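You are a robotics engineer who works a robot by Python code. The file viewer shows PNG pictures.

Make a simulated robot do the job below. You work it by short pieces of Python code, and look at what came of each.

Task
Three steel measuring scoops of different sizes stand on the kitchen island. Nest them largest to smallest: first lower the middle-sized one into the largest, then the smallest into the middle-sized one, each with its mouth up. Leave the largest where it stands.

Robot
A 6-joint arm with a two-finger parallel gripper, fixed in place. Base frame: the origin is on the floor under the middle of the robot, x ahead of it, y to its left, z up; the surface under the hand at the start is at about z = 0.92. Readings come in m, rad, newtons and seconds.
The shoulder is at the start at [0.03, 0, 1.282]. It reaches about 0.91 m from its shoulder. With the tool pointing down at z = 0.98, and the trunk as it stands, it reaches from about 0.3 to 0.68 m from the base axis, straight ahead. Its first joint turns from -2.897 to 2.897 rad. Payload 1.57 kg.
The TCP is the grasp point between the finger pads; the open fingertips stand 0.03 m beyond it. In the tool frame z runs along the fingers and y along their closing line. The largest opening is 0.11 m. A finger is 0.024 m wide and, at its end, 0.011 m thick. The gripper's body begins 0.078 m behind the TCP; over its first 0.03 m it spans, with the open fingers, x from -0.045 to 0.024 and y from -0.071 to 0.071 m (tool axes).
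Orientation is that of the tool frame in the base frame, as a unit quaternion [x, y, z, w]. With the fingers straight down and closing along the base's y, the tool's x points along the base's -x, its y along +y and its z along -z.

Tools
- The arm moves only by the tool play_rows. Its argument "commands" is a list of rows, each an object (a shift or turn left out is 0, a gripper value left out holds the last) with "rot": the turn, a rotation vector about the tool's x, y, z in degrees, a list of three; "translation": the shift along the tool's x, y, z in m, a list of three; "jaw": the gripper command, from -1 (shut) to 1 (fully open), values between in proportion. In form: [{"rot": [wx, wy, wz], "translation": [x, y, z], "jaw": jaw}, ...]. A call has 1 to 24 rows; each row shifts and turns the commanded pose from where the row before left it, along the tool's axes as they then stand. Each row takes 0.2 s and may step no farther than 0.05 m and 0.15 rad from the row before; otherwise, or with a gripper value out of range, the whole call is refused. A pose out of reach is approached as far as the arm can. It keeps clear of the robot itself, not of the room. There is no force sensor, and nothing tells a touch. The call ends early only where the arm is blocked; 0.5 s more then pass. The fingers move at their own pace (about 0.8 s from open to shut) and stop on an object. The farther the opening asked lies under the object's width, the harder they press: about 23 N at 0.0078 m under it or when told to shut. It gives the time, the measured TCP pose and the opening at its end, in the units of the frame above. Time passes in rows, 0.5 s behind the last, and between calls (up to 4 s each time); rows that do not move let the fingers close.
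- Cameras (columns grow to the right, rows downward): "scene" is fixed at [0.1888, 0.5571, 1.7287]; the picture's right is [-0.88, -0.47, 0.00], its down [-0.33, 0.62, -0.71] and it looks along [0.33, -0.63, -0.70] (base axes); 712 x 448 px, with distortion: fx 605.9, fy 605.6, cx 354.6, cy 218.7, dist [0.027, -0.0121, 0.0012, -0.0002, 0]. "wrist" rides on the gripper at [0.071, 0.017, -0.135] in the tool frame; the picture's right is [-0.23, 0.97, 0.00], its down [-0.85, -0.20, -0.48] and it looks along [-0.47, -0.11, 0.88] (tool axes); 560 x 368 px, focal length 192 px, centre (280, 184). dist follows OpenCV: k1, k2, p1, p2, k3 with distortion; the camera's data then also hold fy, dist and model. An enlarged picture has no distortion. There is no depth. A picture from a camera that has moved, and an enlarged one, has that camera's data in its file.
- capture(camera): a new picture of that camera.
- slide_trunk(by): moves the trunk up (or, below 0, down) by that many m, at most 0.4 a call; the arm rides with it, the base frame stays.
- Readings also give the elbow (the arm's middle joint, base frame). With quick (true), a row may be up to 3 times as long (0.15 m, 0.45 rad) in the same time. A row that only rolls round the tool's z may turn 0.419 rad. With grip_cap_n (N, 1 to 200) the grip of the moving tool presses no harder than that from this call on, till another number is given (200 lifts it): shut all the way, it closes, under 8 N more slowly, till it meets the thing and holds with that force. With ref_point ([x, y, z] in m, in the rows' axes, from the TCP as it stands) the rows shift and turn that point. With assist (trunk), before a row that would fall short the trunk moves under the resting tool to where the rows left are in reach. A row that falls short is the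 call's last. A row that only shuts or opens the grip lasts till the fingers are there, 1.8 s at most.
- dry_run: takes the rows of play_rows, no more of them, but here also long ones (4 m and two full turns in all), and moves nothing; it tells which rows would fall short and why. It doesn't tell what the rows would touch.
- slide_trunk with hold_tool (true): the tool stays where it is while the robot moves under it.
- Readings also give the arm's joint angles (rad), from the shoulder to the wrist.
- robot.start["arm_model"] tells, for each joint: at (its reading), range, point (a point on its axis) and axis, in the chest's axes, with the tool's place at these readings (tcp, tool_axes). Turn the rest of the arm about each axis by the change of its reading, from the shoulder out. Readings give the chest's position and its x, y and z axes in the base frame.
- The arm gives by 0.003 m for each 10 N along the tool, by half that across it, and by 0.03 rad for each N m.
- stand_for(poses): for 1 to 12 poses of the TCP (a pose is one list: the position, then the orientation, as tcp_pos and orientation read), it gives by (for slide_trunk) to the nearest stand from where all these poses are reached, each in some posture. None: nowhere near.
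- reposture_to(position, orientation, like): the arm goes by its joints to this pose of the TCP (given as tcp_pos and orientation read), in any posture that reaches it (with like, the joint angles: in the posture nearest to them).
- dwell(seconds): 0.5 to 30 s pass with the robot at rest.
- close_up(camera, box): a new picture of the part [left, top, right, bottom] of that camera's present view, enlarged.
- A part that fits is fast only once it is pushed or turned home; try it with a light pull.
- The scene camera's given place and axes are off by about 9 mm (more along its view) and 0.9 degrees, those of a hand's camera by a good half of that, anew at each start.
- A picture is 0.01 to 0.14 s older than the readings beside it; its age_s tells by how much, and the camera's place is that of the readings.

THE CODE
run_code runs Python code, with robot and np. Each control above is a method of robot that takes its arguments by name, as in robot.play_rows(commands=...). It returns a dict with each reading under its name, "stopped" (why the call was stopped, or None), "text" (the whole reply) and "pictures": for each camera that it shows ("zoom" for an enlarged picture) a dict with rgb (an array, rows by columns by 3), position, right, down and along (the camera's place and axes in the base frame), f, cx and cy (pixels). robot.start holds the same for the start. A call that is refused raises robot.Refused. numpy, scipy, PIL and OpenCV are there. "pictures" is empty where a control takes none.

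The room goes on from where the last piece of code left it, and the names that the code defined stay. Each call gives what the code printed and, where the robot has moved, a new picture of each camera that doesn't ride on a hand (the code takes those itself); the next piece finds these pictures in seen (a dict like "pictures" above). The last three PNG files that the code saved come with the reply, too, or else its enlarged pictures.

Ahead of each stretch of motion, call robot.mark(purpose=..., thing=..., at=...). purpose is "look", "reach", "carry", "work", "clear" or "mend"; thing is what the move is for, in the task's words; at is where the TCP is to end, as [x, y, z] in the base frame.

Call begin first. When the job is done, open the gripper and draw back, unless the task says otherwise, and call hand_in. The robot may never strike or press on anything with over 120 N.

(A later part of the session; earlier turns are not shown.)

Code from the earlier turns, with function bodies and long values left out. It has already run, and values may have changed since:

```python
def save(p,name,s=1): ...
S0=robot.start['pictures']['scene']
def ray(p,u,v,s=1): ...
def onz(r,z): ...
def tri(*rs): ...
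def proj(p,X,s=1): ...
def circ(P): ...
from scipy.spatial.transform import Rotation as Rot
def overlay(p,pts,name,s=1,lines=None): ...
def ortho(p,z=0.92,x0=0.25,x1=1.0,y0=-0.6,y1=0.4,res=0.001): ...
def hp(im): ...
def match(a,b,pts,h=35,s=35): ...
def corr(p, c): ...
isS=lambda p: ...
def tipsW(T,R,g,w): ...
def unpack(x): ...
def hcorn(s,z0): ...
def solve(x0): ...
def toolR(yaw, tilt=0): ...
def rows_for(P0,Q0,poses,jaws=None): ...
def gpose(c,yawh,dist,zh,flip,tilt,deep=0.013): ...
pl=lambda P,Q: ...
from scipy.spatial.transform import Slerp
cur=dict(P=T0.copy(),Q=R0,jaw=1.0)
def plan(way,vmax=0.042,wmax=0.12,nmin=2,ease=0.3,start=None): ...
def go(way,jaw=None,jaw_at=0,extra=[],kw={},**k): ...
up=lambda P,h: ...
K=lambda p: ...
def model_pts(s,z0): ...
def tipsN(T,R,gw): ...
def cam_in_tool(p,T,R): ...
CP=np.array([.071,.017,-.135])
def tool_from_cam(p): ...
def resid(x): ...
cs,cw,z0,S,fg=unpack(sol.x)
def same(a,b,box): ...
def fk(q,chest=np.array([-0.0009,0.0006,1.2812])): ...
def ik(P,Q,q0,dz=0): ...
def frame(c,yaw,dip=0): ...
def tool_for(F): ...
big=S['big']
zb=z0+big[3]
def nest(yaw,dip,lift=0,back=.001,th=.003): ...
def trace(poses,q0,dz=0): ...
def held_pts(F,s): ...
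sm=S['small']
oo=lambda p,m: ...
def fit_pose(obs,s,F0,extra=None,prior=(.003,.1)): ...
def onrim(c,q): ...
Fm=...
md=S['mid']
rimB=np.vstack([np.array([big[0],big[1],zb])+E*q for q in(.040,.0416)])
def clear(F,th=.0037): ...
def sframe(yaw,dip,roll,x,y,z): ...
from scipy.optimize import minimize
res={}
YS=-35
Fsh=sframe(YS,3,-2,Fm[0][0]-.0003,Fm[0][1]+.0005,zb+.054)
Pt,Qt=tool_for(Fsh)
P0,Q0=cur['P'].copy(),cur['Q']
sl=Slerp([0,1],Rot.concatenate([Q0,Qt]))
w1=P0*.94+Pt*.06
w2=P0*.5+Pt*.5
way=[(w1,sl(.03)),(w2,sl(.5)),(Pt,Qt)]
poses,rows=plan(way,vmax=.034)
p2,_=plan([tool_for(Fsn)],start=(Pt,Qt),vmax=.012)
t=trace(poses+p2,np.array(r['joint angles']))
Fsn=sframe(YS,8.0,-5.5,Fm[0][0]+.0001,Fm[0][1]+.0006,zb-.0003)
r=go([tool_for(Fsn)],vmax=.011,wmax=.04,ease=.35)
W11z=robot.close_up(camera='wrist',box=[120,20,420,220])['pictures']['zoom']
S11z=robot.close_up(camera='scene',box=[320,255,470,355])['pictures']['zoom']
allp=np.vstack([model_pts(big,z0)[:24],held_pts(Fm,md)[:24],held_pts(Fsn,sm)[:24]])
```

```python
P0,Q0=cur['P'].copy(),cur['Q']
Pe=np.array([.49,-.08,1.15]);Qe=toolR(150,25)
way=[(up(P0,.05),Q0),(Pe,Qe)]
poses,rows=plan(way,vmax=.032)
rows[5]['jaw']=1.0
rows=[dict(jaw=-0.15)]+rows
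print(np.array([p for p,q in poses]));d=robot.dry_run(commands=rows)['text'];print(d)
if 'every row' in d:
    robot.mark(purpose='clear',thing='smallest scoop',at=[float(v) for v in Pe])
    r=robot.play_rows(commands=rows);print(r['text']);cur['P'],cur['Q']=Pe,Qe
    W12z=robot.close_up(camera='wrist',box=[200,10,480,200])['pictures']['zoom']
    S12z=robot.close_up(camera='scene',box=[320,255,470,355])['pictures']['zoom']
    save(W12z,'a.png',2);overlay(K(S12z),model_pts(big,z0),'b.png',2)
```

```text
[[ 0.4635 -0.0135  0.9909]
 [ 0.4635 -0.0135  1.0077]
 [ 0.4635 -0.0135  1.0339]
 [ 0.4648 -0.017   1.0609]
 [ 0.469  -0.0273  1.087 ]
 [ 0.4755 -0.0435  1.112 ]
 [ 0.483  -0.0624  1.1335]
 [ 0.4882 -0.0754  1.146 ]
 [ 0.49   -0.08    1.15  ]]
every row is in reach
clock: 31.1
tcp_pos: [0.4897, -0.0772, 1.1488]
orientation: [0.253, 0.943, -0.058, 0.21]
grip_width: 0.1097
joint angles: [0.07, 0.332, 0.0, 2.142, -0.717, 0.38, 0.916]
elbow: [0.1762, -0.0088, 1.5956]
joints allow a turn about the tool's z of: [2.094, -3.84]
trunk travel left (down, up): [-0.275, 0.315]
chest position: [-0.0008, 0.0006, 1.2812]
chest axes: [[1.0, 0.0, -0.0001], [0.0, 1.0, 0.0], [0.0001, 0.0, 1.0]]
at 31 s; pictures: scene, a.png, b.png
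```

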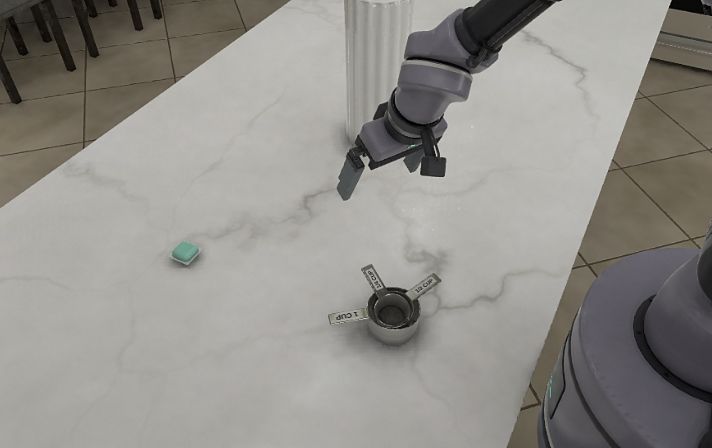

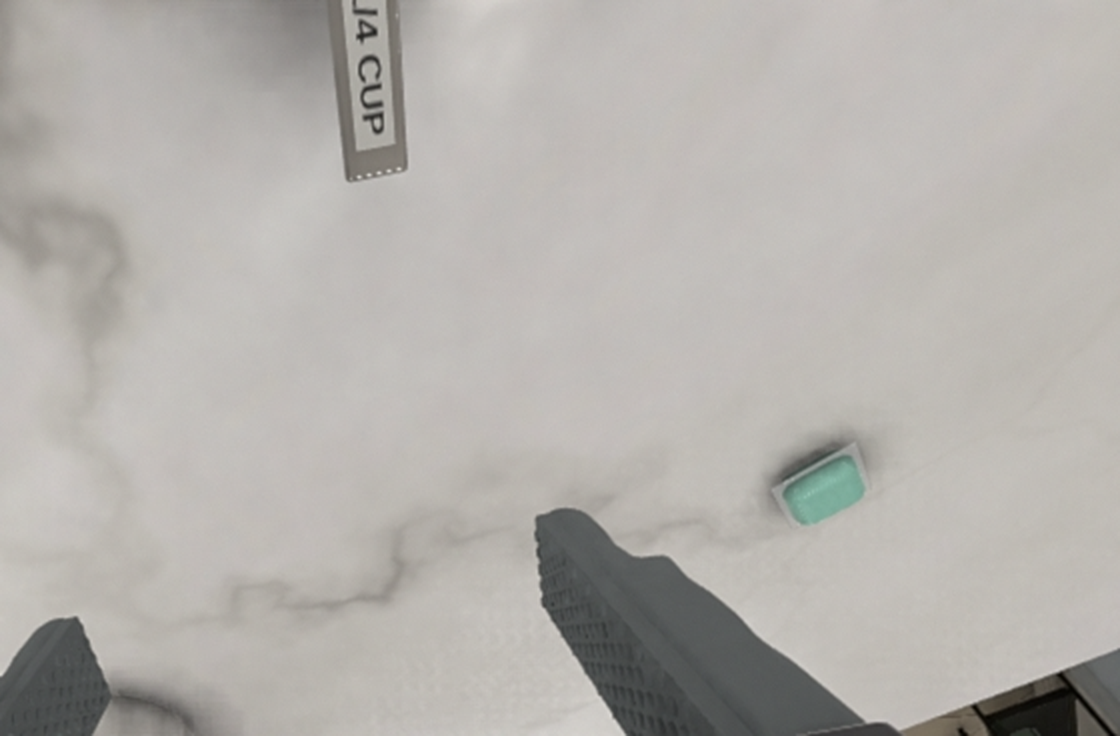

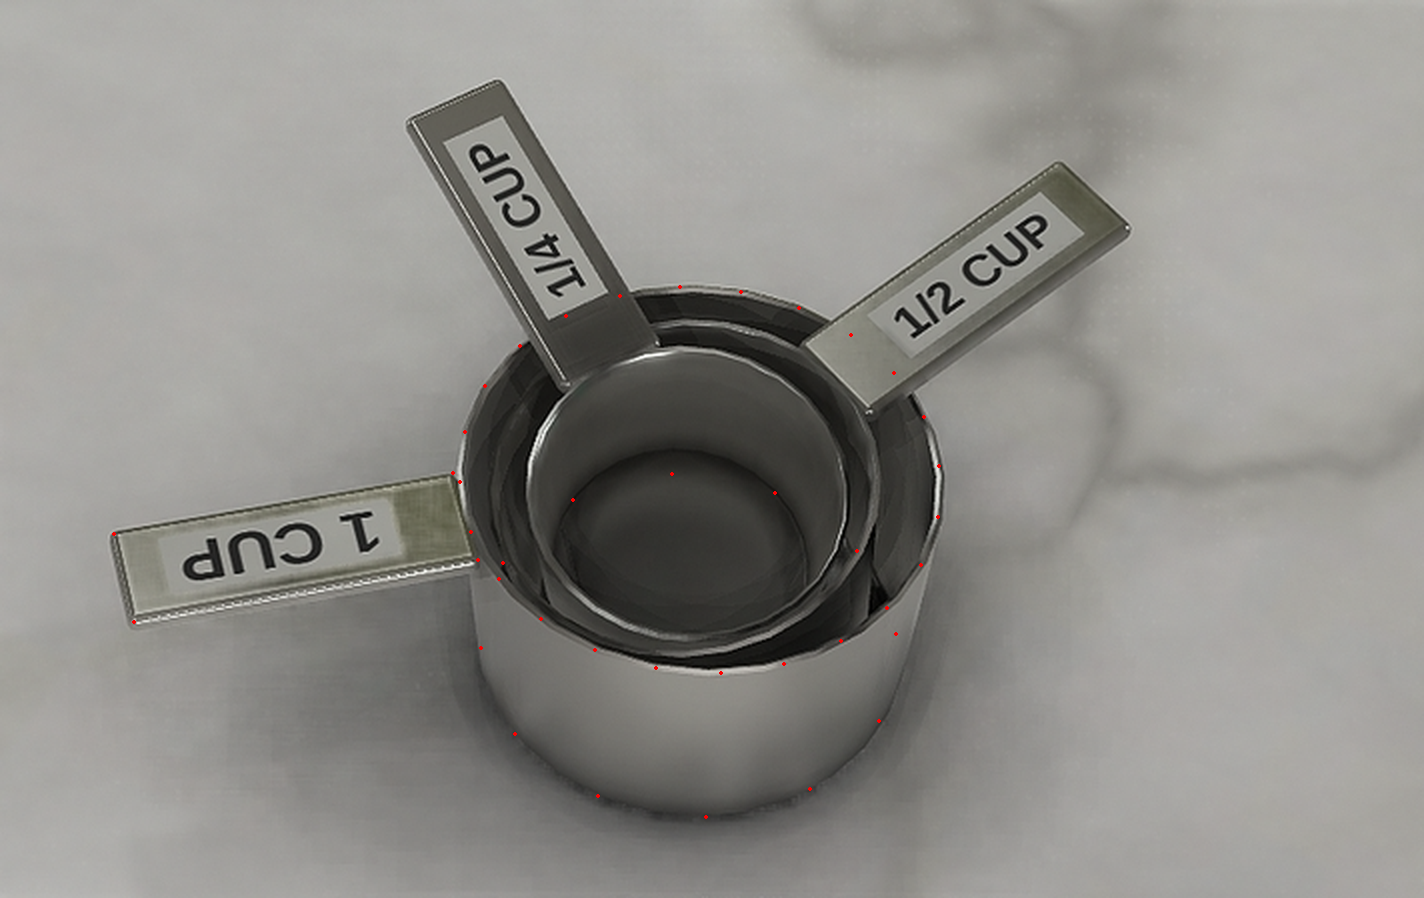

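```python
Ff=fit_pose([('rim',K(S12z),2,[(527,485),(537,432),(566,388),(660,347),(700,346),(760,361),(815,405),(846,480),(840,545),(805,598),(750,631),(690,640),(620,626),(560,585),(535,535)]),
 ('han',K(S12z),2,[(406,122),(500,80),(565,388),(660,344)])],sm,Fsn,prior=(.002,.1))
print('small',Ff[0],'tilt',np.degrees(np.arccos(Ff[1].apply([0,0,1])[2])),'big rim',big[:2],zb)
Sf=robot.capture(camera='scene')['pictures']['scene']
print('tablet',same(S0,Sf,[165,235,205,270]),'big handle',same(S0,Sf,[324,305,364,330]),'nest',same(seen['scene'],Sf,[350,255,445,350]))
```

```text
rms 0.4635353345096352 [ 0.0008  0.0016 -0.0003 -0.0225 -0.0558  0.0046]
small [0.4191 0.0185 0.9652] tilt 13.084679390353646 big rim [0.4184 0.0147] 0.965818063640439
tablet (np.float32(0.9948265), np.int64(0), np.int64(0)) big handle (np.float32(0.9851552), np.int64(0), np.int64(0)) nest (np.float32(0.9999135), np.int64(0), np.int64(0))
at 31 s; pictures: none, as the robot has not moved
```

Request:
hand_in()

```text
Handed in.
```

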